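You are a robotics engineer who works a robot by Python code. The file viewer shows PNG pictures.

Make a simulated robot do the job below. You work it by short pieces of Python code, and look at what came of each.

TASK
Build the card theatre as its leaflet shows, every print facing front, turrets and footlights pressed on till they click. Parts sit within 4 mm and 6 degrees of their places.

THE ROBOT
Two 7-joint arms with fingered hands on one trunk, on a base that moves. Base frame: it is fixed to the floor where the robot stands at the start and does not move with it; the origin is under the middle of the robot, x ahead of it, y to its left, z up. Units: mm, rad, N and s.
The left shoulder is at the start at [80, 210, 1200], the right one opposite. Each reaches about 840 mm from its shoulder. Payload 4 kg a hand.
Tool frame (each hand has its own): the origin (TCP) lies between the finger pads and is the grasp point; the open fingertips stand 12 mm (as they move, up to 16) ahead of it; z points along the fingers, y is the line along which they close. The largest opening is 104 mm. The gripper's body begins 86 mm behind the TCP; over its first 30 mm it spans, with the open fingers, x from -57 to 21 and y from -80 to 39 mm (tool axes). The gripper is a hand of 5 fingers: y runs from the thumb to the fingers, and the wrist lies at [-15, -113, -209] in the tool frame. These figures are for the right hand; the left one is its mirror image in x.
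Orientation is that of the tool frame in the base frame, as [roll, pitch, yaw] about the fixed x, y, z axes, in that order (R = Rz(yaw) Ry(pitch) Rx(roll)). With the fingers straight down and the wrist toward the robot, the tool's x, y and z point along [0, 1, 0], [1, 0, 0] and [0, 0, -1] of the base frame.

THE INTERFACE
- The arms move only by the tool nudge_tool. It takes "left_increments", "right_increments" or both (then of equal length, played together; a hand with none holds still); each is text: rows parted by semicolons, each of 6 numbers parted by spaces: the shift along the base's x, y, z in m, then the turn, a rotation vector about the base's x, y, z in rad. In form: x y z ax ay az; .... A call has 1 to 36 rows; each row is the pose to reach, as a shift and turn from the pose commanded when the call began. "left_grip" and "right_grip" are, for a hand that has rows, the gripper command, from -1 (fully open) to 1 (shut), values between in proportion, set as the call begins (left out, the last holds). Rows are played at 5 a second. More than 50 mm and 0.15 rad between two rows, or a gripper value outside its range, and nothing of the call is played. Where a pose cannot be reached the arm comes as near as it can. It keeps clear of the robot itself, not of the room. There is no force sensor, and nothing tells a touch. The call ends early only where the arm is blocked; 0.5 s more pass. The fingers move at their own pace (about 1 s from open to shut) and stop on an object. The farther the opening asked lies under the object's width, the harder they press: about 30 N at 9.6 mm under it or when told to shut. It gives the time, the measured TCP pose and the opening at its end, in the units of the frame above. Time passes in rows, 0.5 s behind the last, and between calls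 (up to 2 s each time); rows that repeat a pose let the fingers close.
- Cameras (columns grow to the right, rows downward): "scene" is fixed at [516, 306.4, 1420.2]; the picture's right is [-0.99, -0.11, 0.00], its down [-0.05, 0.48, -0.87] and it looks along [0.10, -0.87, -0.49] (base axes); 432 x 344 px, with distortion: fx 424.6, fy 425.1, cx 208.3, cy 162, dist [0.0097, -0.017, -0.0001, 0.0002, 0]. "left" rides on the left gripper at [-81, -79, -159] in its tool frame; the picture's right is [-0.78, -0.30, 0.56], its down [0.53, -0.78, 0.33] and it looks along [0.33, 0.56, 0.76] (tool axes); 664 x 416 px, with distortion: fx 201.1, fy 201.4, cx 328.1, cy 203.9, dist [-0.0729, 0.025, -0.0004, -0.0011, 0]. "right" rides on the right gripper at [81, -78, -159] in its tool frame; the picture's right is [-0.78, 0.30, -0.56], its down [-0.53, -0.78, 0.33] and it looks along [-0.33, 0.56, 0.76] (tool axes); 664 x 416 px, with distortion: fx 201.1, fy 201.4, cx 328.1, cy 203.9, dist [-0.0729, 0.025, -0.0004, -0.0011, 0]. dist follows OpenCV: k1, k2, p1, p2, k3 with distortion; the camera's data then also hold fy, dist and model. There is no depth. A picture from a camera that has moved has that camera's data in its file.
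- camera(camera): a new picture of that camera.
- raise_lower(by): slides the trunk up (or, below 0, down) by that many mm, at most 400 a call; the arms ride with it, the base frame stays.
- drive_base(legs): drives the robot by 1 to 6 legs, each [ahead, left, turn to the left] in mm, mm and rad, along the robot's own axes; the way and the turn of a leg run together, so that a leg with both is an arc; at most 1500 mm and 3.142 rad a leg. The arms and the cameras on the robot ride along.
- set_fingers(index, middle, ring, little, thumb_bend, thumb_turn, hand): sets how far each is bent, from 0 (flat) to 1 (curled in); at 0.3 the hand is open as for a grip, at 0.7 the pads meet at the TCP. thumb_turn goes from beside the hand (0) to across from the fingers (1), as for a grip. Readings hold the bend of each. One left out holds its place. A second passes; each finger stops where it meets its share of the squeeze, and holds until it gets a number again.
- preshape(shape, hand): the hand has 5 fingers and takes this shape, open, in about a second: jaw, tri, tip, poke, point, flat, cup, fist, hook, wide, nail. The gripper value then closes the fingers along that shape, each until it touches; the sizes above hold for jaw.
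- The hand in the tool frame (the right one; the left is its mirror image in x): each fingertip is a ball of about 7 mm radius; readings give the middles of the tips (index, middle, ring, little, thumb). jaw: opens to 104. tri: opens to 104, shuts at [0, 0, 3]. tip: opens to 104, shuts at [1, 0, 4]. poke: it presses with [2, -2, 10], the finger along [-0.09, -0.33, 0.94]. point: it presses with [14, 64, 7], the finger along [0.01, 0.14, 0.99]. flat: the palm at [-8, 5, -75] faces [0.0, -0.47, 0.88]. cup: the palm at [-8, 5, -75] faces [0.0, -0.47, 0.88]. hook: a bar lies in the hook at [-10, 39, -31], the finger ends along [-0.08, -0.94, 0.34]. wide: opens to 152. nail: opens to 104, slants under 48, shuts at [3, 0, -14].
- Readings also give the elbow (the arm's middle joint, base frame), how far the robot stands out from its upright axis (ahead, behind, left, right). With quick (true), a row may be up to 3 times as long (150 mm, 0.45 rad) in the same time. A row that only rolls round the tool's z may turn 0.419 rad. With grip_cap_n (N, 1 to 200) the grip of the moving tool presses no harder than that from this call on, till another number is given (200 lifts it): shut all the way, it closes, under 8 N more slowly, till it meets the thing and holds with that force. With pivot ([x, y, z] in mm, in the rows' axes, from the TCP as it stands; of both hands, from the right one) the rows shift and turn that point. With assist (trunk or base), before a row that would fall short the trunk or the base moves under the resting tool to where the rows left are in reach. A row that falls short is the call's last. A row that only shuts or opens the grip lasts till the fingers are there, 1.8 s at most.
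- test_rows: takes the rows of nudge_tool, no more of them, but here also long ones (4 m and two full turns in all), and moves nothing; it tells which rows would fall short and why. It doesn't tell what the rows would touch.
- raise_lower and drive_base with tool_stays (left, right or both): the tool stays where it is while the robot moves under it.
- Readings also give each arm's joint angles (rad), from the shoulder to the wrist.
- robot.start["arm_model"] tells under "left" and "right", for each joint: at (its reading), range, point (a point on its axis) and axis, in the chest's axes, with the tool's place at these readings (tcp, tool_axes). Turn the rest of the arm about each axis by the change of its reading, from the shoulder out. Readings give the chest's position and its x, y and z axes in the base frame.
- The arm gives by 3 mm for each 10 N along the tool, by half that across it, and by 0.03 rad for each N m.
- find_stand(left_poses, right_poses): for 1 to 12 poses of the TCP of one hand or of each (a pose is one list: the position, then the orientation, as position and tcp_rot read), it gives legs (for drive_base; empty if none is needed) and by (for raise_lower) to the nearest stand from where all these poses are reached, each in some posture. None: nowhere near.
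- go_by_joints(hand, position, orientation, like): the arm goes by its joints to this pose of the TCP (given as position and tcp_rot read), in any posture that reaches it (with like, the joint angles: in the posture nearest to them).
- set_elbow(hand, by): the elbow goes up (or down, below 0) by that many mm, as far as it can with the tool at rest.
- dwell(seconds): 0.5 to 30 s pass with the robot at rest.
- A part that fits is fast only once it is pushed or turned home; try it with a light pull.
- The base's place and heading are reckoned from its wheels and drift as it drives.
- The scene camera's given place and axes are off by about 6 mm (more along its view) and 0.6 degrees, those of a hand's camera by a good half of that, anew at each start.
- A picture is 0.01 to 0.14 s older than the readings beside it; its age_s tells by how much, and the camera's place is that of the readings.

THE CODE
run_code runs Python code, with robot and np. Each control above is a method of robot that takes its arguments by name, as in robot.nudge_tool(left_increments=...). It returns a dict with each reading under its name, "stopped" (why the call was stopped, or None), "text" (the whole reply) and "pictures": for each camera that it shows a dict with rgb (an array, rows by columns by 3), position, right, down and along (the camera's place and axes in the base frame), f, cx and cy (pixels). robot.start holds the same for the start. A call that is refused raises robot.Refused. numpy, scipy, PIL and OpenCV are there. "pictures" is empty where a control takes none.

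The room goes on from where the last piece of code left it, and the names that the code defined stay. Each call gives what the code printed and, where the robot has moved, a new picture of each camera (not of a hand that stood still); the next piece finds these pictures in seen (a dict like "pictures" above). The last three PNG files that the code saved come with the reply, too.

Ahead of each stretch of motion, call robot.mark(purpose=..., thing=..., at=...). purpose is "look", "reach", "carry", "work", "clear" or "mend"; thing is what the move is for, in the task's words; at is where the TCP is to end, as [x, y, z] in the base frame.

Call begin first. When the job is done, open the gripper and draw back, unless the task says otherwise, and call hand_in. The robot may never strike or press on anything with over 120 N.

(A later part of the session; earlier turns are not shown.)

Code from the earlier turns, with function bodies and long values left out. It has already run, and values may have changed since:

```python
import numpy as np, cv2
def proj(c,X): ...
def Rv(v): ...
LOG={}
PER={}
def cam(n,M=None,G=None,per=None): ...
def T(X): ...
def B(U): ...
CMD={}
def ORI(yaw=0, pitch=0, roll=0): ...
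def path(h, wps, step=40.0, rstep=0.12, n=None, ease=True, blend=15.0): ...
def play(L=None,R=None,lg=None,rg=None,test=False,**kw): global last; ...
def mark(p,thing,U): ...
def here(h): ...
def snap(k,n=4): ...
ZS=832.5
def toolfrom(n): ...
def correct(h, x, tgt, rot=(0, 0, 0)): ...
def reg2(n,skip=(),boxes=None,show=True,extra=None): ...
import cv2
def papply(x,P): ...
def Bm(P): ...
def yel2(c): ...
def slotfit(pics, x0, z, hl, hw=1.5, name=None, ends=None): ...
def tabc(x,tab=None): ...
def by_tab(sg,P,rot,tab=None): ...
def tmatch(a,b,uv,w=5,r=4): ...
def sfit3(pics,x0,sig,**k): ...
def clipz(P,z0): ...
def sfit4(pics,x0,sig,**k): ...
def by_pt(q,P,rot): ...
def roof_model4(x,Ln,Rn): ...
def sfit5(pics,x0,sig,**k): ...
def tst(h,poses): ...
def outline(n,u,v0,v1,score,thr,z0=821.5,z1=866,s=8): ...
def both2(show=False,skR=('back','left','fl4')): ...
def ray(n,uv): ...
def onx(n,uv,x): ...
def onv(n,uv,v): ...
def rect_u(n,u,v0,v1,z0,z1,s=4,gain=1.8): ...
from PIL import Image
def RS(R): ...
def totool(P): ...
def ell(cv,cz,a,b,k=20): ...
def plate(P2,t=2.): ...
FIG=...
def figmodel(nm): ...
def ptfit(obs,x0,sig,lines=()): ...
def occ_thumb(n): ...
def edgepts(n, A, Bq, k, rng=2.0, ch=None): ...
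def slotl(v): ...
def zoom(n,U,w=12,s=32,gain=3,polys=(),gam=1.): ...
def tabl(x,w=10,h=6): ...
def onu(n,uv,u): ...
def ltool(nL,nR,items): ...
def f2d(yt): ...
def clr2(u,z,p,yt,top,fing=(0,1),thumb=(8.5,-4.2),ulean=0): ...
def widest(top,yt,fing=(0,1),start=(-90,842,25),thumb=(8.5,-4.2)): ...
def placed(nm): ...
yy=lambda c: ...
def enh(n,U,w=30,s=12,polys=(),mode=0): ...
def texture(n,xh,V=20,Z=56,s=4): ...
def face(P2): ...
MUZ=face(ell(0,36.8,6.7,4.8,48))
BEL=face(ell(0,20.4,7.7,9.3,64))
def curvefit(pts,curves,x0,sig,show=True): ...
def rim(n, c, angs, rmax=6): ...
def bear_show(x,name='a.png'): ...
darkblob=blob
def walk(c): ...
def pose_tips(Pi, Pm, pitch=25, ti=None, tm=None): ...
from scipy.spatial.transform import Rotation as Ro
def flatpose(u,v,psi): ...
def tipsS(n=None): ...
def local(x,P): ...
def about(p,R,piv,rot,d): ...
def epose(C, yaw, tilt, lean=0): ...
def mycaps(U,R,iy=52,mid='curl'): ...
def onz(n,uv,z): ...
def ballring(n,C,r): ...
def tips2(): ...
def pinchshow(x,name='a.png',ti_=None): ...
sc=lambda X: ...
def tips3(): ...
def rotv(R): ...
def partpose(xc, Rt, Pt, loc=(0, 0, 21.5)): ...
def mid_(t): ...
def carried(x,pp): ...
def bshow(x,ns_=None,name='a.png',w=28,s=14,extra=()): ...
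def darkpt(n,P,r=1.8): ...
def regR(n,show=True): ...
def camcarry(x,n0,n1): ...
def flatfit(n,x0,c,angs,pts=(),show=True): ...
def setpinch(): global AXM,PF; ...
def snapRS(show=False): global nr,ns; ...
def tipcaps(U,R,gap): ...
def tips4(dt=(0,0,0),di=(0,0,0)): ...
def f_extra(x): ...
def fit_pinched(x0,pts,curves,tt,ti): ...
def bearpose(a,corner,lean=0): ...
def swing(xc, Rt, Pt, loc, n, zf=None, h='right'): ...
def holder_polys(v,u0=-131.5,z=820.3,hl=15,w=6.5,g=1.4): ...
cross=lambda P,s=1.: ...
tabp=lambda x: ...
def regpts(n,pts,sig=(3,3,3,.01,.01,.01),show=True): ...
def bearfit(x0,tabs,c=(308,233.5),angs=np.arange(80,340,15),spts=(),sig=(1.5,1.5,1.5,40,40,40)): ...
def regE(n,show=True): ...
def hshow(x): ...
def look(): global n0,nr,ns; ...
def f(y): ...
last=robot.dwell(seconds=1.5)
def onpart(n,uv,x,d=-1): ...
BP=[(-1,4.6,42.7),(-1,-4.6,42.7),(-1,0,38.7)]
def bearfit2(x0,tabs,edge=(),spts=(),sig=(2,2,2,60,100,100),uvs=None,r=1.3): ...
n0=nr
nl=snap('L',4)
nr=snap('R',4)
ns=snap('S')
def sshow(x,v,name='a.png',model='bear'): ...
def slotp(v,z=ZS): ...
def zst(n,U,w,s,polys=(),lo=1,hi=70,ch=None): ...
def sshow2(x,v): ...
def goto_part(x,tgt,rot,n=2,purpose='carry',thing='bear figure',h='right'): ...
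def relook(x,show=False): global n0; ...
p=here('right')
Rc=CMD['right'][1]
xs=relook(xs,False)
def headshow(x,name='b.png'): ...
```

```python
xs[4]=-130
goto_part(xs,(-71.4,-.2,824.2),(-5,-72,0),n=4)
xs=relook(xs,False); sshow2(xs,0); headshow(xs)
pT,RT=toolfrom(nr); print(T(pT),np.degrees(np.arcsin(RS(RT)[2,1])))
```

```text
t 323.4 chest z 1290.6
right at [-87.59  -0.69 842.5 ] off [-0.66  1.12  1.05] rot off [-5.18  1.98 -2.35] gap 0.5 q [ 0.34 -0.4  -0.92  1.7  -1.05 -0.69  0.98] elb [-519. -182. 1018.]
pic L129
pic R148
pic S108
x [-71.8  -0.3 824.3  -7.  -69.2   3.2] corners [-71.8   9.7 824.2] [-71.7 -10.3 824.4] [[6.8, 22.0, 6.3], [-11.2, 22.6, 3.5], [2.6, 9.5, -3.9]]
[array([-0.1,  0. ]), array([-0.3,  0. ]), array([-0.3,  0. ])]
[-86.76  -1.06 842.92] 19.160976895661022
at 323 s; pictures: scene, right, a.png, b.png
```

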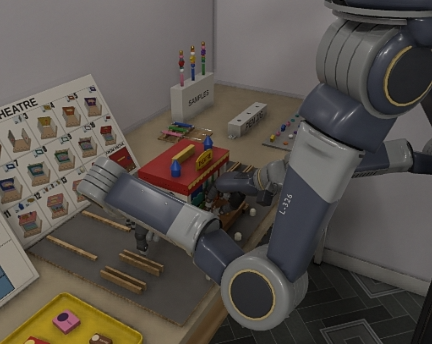

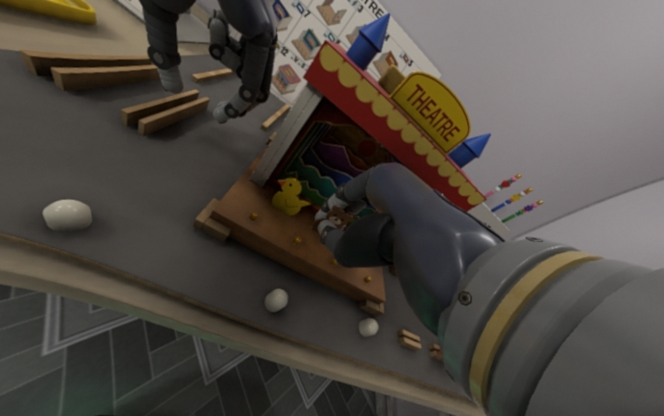

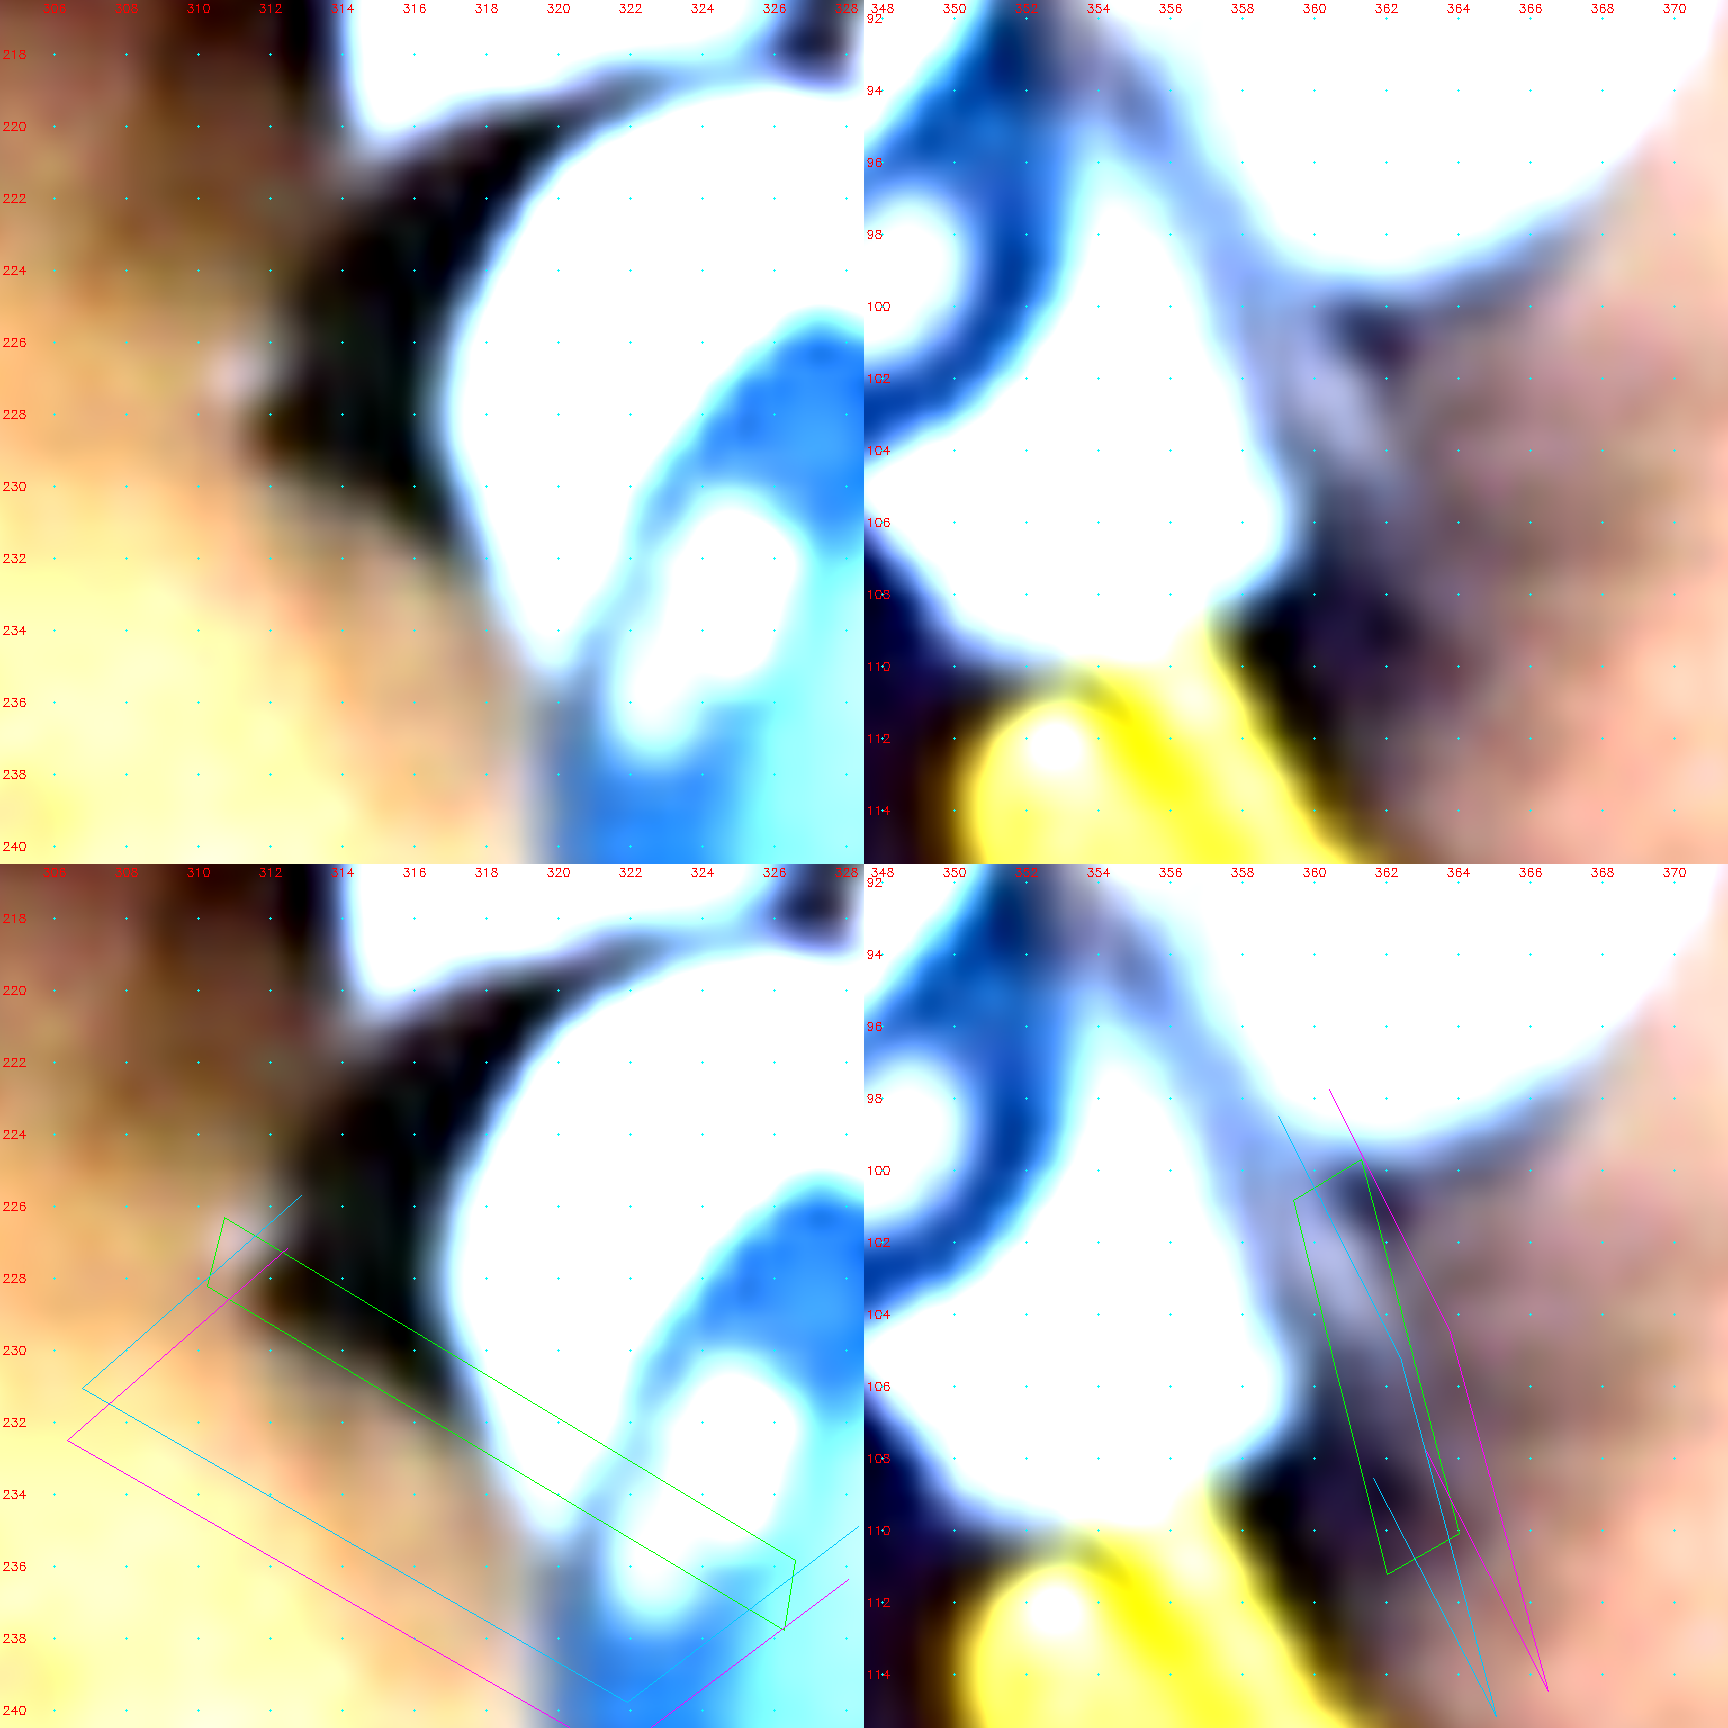

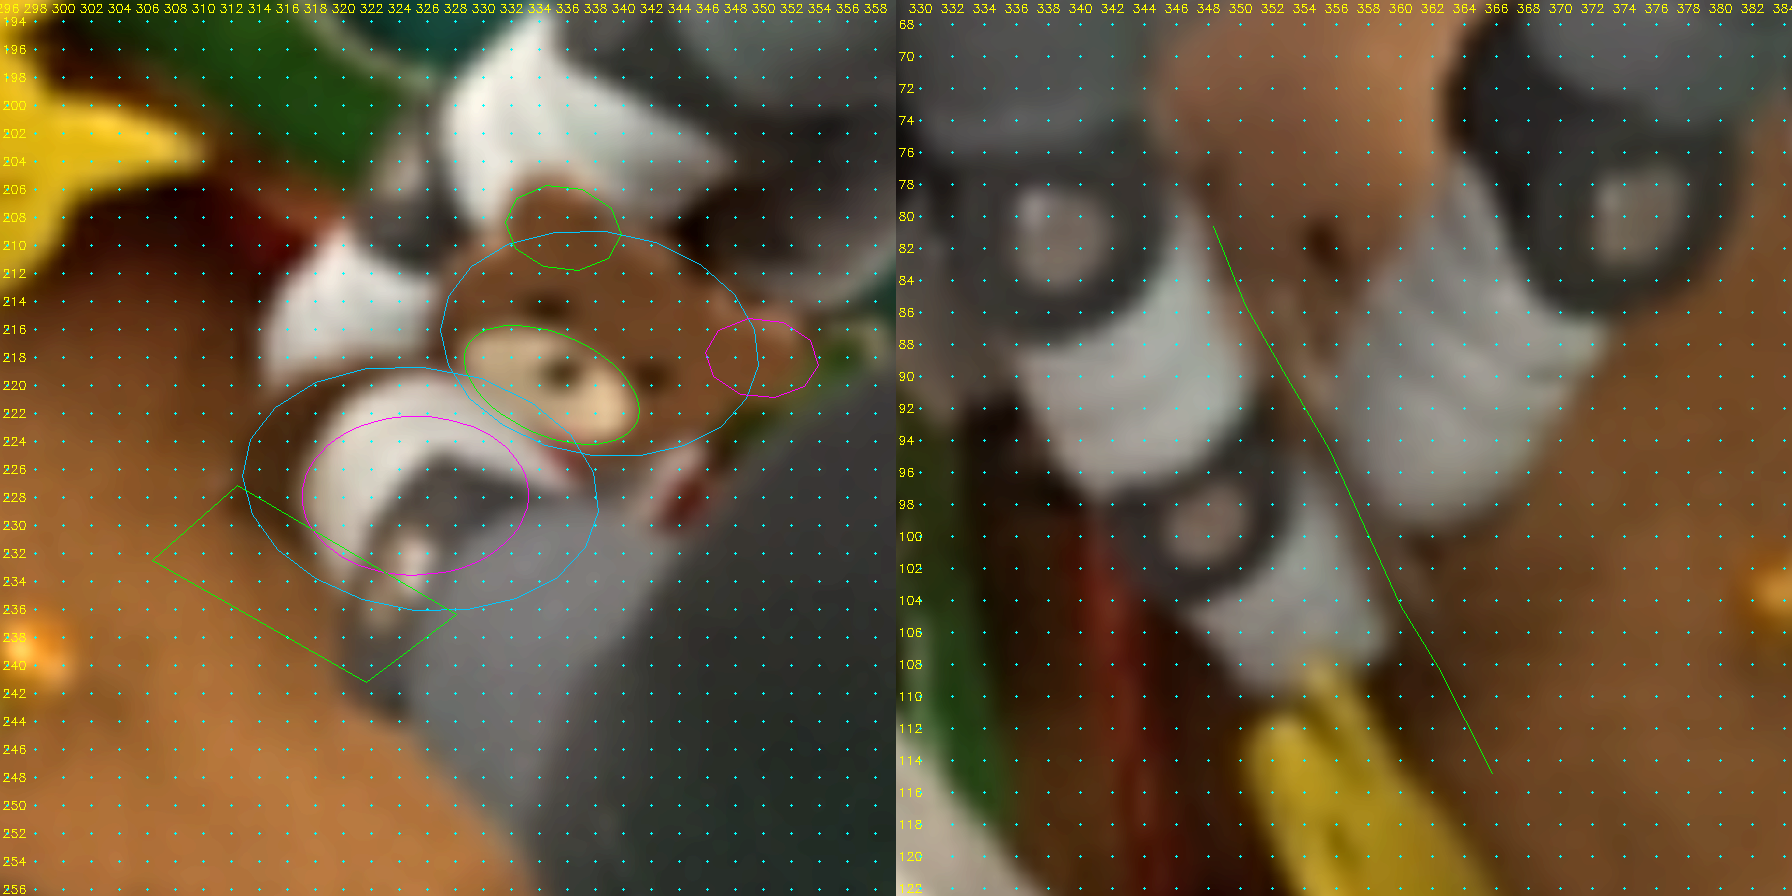

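```python
for u,z,p in [(-86.8,842.9,19.2),(-89,843.5,19.2),(-90,847,19.5),(-97,852,21),(-110,860,23)]:
    print(u,z,p,{k:round(float(v),1) for k,v in clr2(u,z,p,33,877,ulean=0).items()})
mark('clear','bear figure',here('right')+[-3,-34,4])
last=robot.set_fingers(index=.485,middle=.485,hand='right'); print(last['right_fingertips'],last['right_bend'])
both2(); headshow(xs,'a.png')
```

```text
-86.8 842.9 19.2 {'fig': -1.3, 'roof': 6.3, 'pros': 8.7, 'strip': 2.8, 'green': 9.5, 'floor': 8.8}
-89 843.5 19.2 {'fig': 0.9, 'roof': 7.5, 'pros': 10.0, 'strip': 4.5, 'green': 11.5, 'floor': 9.4}
-90 847 19.5 {'fig': 1.9, 'roof': 6.1, 'pros': 8.4, 'strip': 8.2, 'green': 14.7, 'floor': 13.0}
-97 852 21 {'fig': -1.5, 'roof': 9.0, 'pros': 10.8, 'strip': 17.1, 'green': 24.3, 'floor': 18.2}
-110 860 23 {'fig': -6.7, 'roof': 13.2, 'pros': 15.8, 'strip': 32.8, 'green': 40.0, 'floor': 26.4}
[[5.8, 30.7, 5.1], [-12.2, 33.2, 3.8], [-23.5, -13.2, -54.3], [-34.8, -14.3, -59.4], [3.7, 9.1, -4.9]] [0.51, 0.5, 0.95, 0.95, 0.79, 1.0]
pic L130
pic R149
pic S109
[array([-0.4, -2.2]), array([-0.7, -2.3]), array([-0.7, -2.1])]
at 325 s; pictures: scene, right, a.png
```

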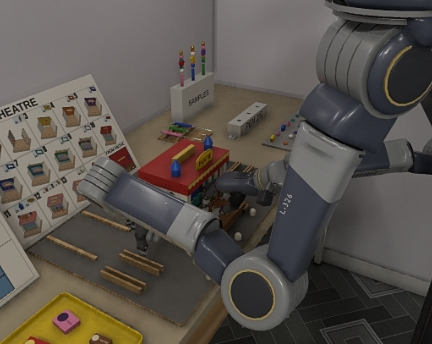

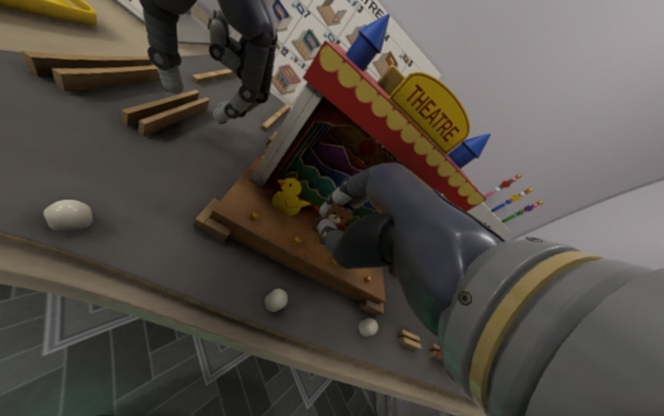

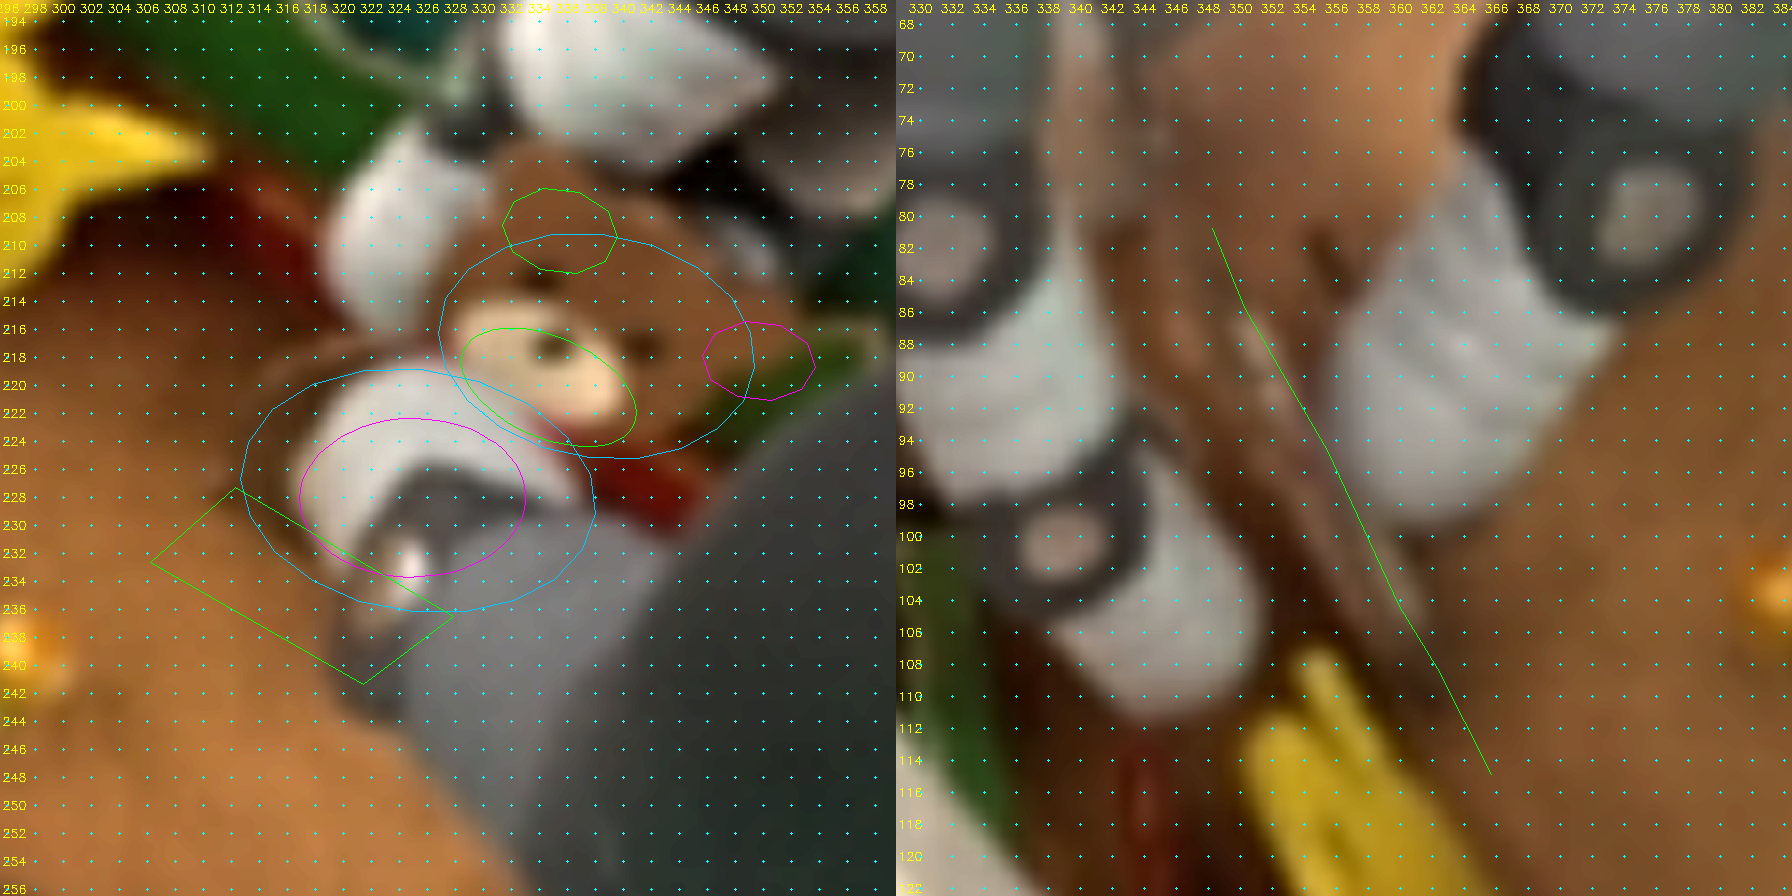

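```python
p=here('right'); Rc=CMD['right'][1]; print(p)
R30=ORI(3,29.5); R22=ORI(2,21.5)
Ug=np.array([-149.6,-207.2,826.2])
mark('clear','bear figure',(-100,-42,852))
L=[(B(p+np.array(q,float)),Rc) for q in [(-1.2,-2,.5),(-1.6,-12,1.5),(-2,-25,3),(-4,-35,5)]]+[(B(np.array([-101,-42,853.])),R22)]
play(R=L)
mark('reach','crab figure',Ug)
W=[(np.array([-126,-72,867.]),ORI(2,24)),(np.array([-148,-160,878.]),ORI(3,28)),(np.array([-153,-205,872.]),R30),(Ug+[-2.5,0,14],R30),(Ug,R30)]
L=path('right',W,step=30,blend=14); print([T(q[0]).round(0).tolist() for q in L])
play(R=L)
print(last['right_fingertips'],last['right_bend'])
PER[nr]=PER['R142'].copy(); snapRS(True); pT,RT=toolfrom(nr); print(T(pT),tipsS()[[0,1,4]].round(1))
print(FIG['crab'] if 'crab' in FIG else FIG.keys())
Image.fromarray(np.hstack([zoom(n,(-134,-207.5,838),w=w,s=s,gain=2.2) for n,w,s in((nr,32,14),(ns,16,28))])).save('a.png')
```

```text
[-86.92  -1.8  841.45]
t 326.2 chest z 1290.6
right at [-101.96  -40.16  854.7 ] off [-0.96  1.84  1.7 ] rot off [-4.09  2.51 -0.93] gap 12.6 q [ 0.24 -0.52 -0.7   1.82 -1.05 -0.55  0.86] elb [-555. -185. 1040.]
[[-110.0, -53.0, 858.0], [-127.0, -75.0, 867.0], [-134.0, -104.0, 871.0], [-141.0, -132.0, 875.0], [-148.0, -161.0, 878.0], [-151.0, -190.0, 874.0], [-153.0, -206.0, 857.0], [-151.0, -207.0, 836.0], [-150.0, -207.0, 826.0]]
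t 328.3 chest z 1289.7
right at [-148.91 -207.56  826.8 ] off [ 0.69 -0.36  0.6 ] rot off [-4.06  1.07 -1.38] gap 12.6 q [ 0.05 -0.77  0.07  1.81 -0.9   0.2   0.87] elb [-618. -198. 1087.]
[[5.6, 35.0, 4.2], [-12.1, 35.7, 3.9], [-23.5, -13.2, -54.3], [-34.8, -14.3, -59.4], [3.7, 9.1, -4.9]] [0.48, 0.48, 0.95, 0.95, 0.79, 1.0]
pic R150
pic S110
R150 per [ 1.28 -0.01  0.9  -0.22  2.3   0.64] fl3:2/1.0 peg3:2/0.8 peg4:2/0.3 front:8/0.2 right:6/0.2 fs-1:2/0.3 fe-1-1:1/0.1 fe-11:1/1.0 x:4/2.5
R150 per [ 1.27  0.21  0.7  -0.45  2.05  1.88] fl3:2/1.1 peg3:2/0.8 peg4:2/0.2 front:8/0.2 right:6/0.2 fs-1:2/0.3 fe-1-1:1/0.1 fe-11:1/1.0 x:4/2.2
[-148.41 -209.17  827.35] [[-116.2 -202.   840.9]
 [-114.9 -219.6  841.6]
 [-143.1 -205.2  836.1]]
dict_keys(['duck', 'bear'])
at 328 s; pictures: scene, right, a.png
```

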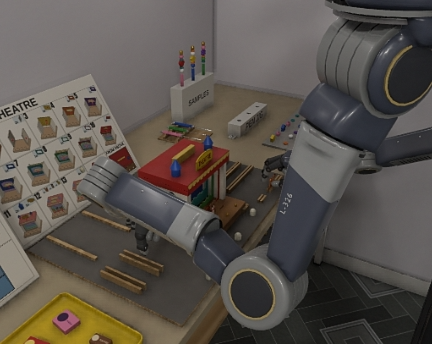

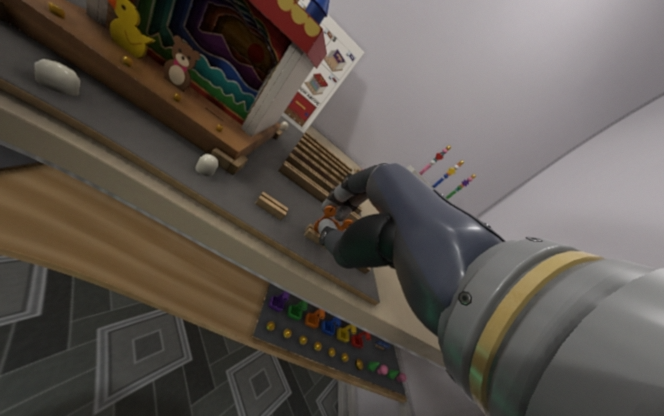

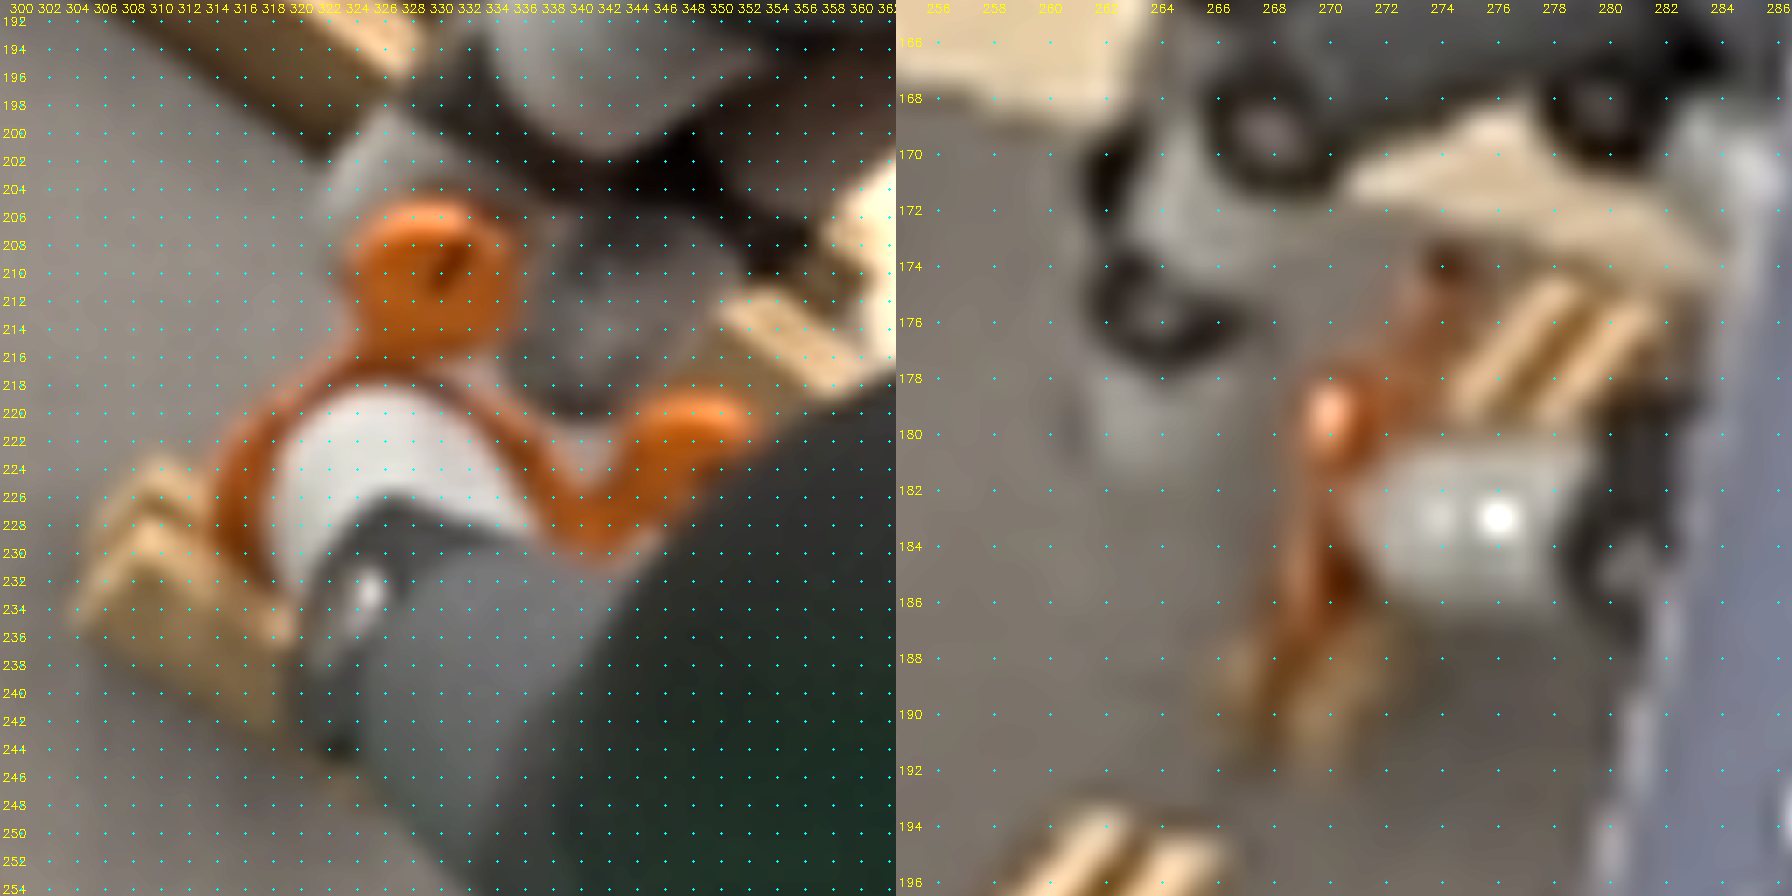

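```python
PER[nr]=PER['R142'].copy(); reg2(nr,skip=('back','left','fl4'),show=True); pT,RT=toolfrom(nr); print(T(pT),tipsS()[[0,1,4]].round(1))
xk=np.array([-131.2,-207.66,811.6,0,-87,0])
def rectify(n,x,s0=-24,s1=24,l0=-2,l1=52,k=12,gain=2.2,d=-1):
    S,Lc=np.meshgrid(np.arange(s1,s0,-1/k),np.arange(l1,l0,-1/k)); P=np.c_[np.full(S.size,d),S.ravel(),Lc.ravel()]
    uv=proj(cam(n),Bm(papply(x,P))).reshape(S.shape+(2,)).astype(np.float32)
    im=np.clip(cv2.remap(np.asarray(LOG[n]['rgb'],np.float32),uv[...,0],uv[...,1],cv2.INTER_CUBIC)*gain,0,255).astype(np.uint8).copy()
    for s in range(s0,s1+1,4):
        cv2.putText(im,str(s),(int((s1-s)*k)-8,10),0,.35,(255,255,0),1)
        for l in range(0,l1,4): cv2.circle(im,(int((s1-s)*k),int((l1-l)*k)),1,(0,255,255),-1); cv2.putText(im,str(l),(0,int((l1-l)*k)),0,.35,(255,255,0),1)
    return im
Image.fromarray(np.hstack([rectify(n,xk) for n in('R142','R138',nr)])).save('a.png')
```

```text
R150 per [ 1.06 -0.07  1.2  -0.33  2.14  1.17] fl3:2/1.1 peg3:2/0.7 peg4:2/0.3 front:8/0.2 right:6/0.1 fs-1:2/0.3 fe-1-1:1/0.1 fe-11:1/1.0
[-147.83 -209.01  827.25] [[-115.6 -201.8  840.8]
 [-114.3 -219.4  841.5]
 [-142.5 -205.   836. ]]
at 328 s; pictures: a.png
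```

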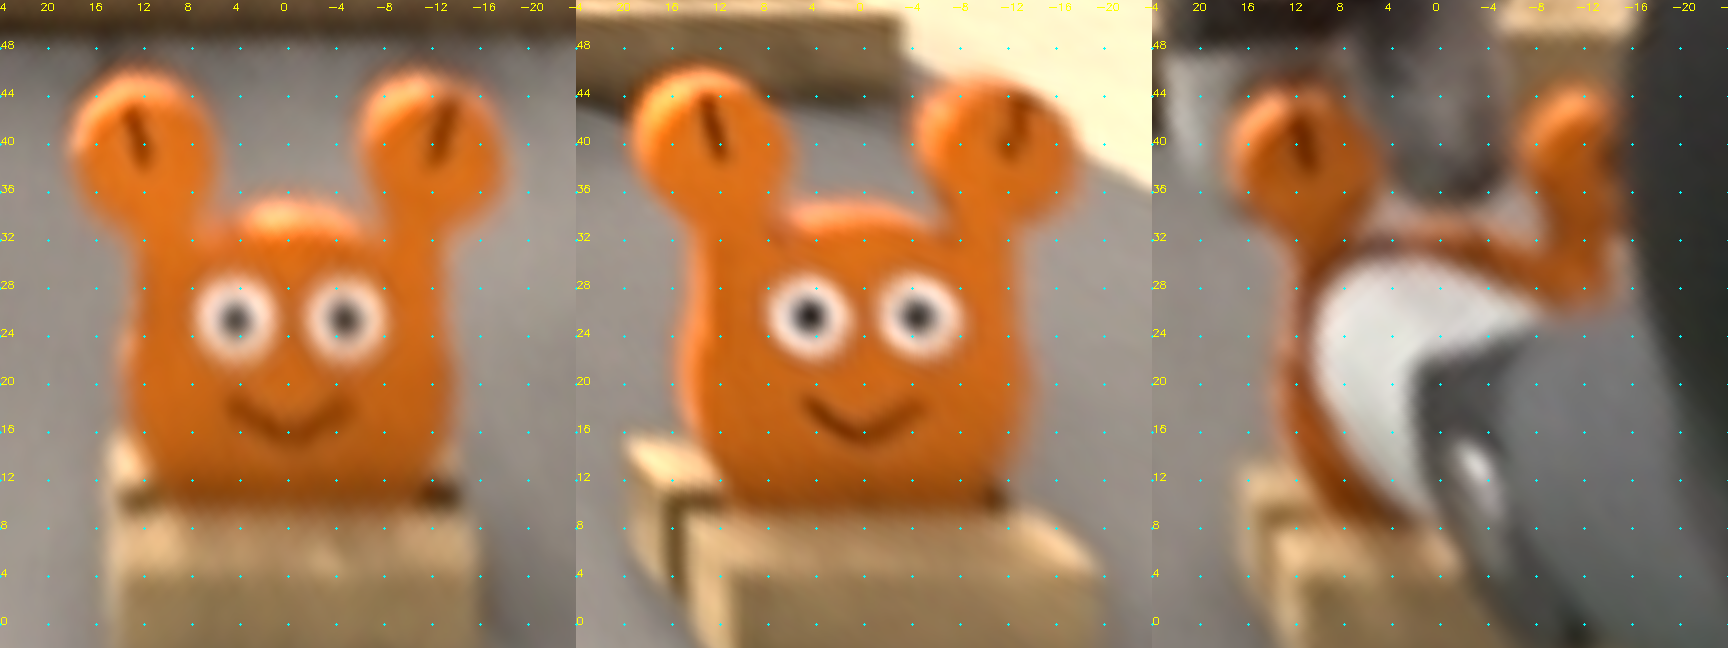

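```python
def elp(c,a,b,n=20): t=np.linspace(0,2*np.pi,n,endpoint=False); return np.c_[c[0]+a*np.cos(t),c[1]+b*np.sin(t)]
FIG['crab']=[elp((0,20),13.5,13),elp((12,38.5),5.7,5.7,14),elp((-12,38.5),5.7,5.7,14),np.array([(8,24),(12.6,24),(12.6,35),(8,35)]),np.array([(-8,24),(-12.6,24),(-12.6,35),(-8,35)]),[(-10,0),(10,0),(10,12),(-10,12)]]
p=here('right')
play(R=[(B(p+np.array([1.8,.4,-.3])),R30)])
last=robot.set_fingers(index=.68,middle=.595,hand='right'); print(last['right_fingertips'],last['right_bend'])
last=robot.dwell(seconds=1.0); print(last['right_fingertips'],last['right_bend'])
def lookR(show=False):
    global nr,ns,n0
    n0=nr; pr_=PER[nr].copy(); nr=snap('R'); ns=snap('S'); PER[nr]=pr_; reg2(nr,skip=('back','left','fl4'),show=show)
def cpolys(x): return [papply(x,face(np.r_[np.array(P,float),np.array(P,float)[:1]])) for P in FIG['crab']]+[papply(x,[(-1,s*12,38.5),(-1,s*13,43)]) for s in(1,-1)]
def cshow(x,name='a.png',n2=None):
    Image.fromarray(np.vstack([np.hstack([zoom(n,papply(x,(0,0,24)),w=w,s=s,gain=2.2,polys=pl_) for n,w,s in((nr,30,14),(n2 or ns,30 if n2 else 15,14 if n2 else 28))]) for pl_ in((),cpolys(x))])).save(name)
lookR(); pT,RT=toolfrom(nr); print(T(pT),local(xk,tipsS()[[0,1,4]]).round(1)); cshow(xk)
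```

```text
t 328.8 chest z 1289.7
right at [-148.51 -205.52  826.8 ] off [-0.71  1.28  0.9 ] rot off [-4.06  1.07 -1.38] gap 12.6 q [ 0.04 -0.77  0.07  1.81 -0.9   0.19  0.87] elb [-620. -198. 1086.]
[[6.4, 27.1, 6.6], [-10.8, 24.9, 4.0], [-23.5, -13.2, -54.3], [-34.8, -14.3, -59.4], [3.7, 9.1, -4.9]] [0.52, 0.57, 0.95, 0.95, 0.79, 1.0]
[[6.9, 23.2, 6.5], [-9.0, 21.9, 4.1], [-23.5, -13.2, -54.3], [-34.8, -14.3, -59.4], [4.6, 9.0, -4.9]] [0.56, 0.59, 0.95, 0.95, 0.78, 1.0]
pic R151
pic S111
[-148.1  -205.41  826.93] [[ 7.9 10.4 20.4]
 [ 6.6 -5.6 22.1]
 [-9.6  7.2 24.9]]
at 331 s; pictures: scene, right, a.png
```

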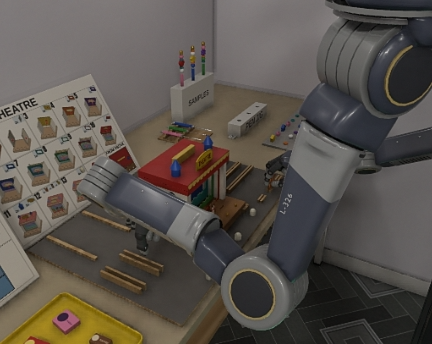

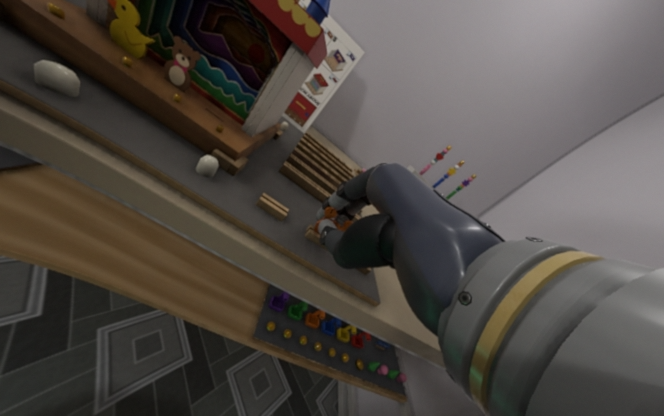

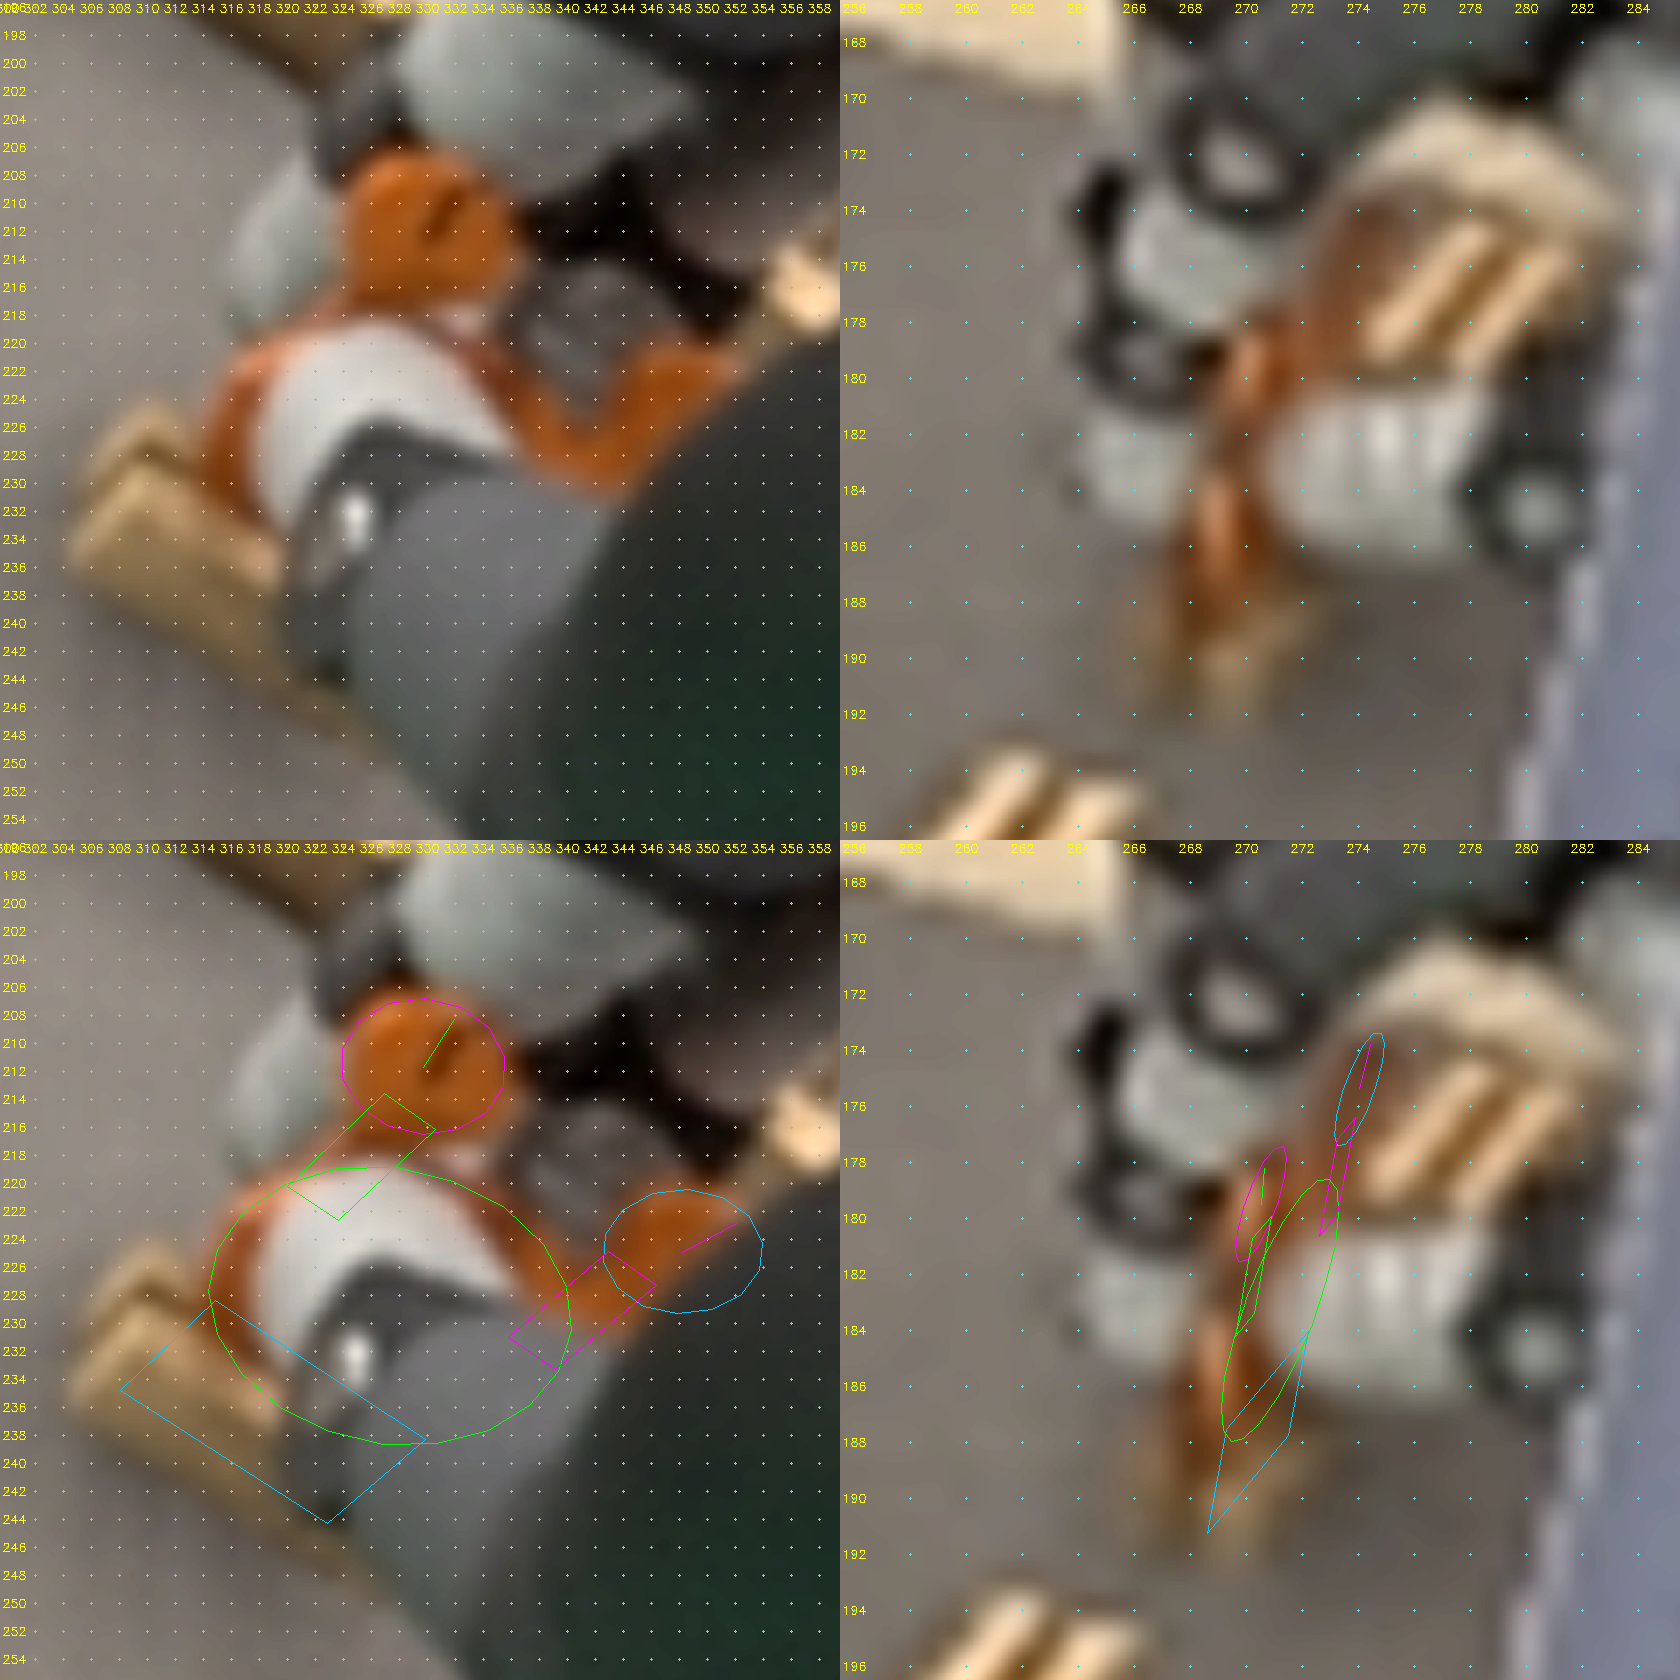

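```python
last=robot.dwell(seconds=.6); print([last['right_fingertips'][i] for i in (0,1,4)],last['right_bend'])
lookR(); cshow(xk)
```

```text
[[7.0, 21.6, 5.2], [-9.0, 21.9, 4.1], [2.8, 8.3, -4.6]] [0.56, 0.59, 0.95, 0.95, 0.79, 1.0]
pic R152
pic S112
at 332 s; pictures: scene, a.png
```

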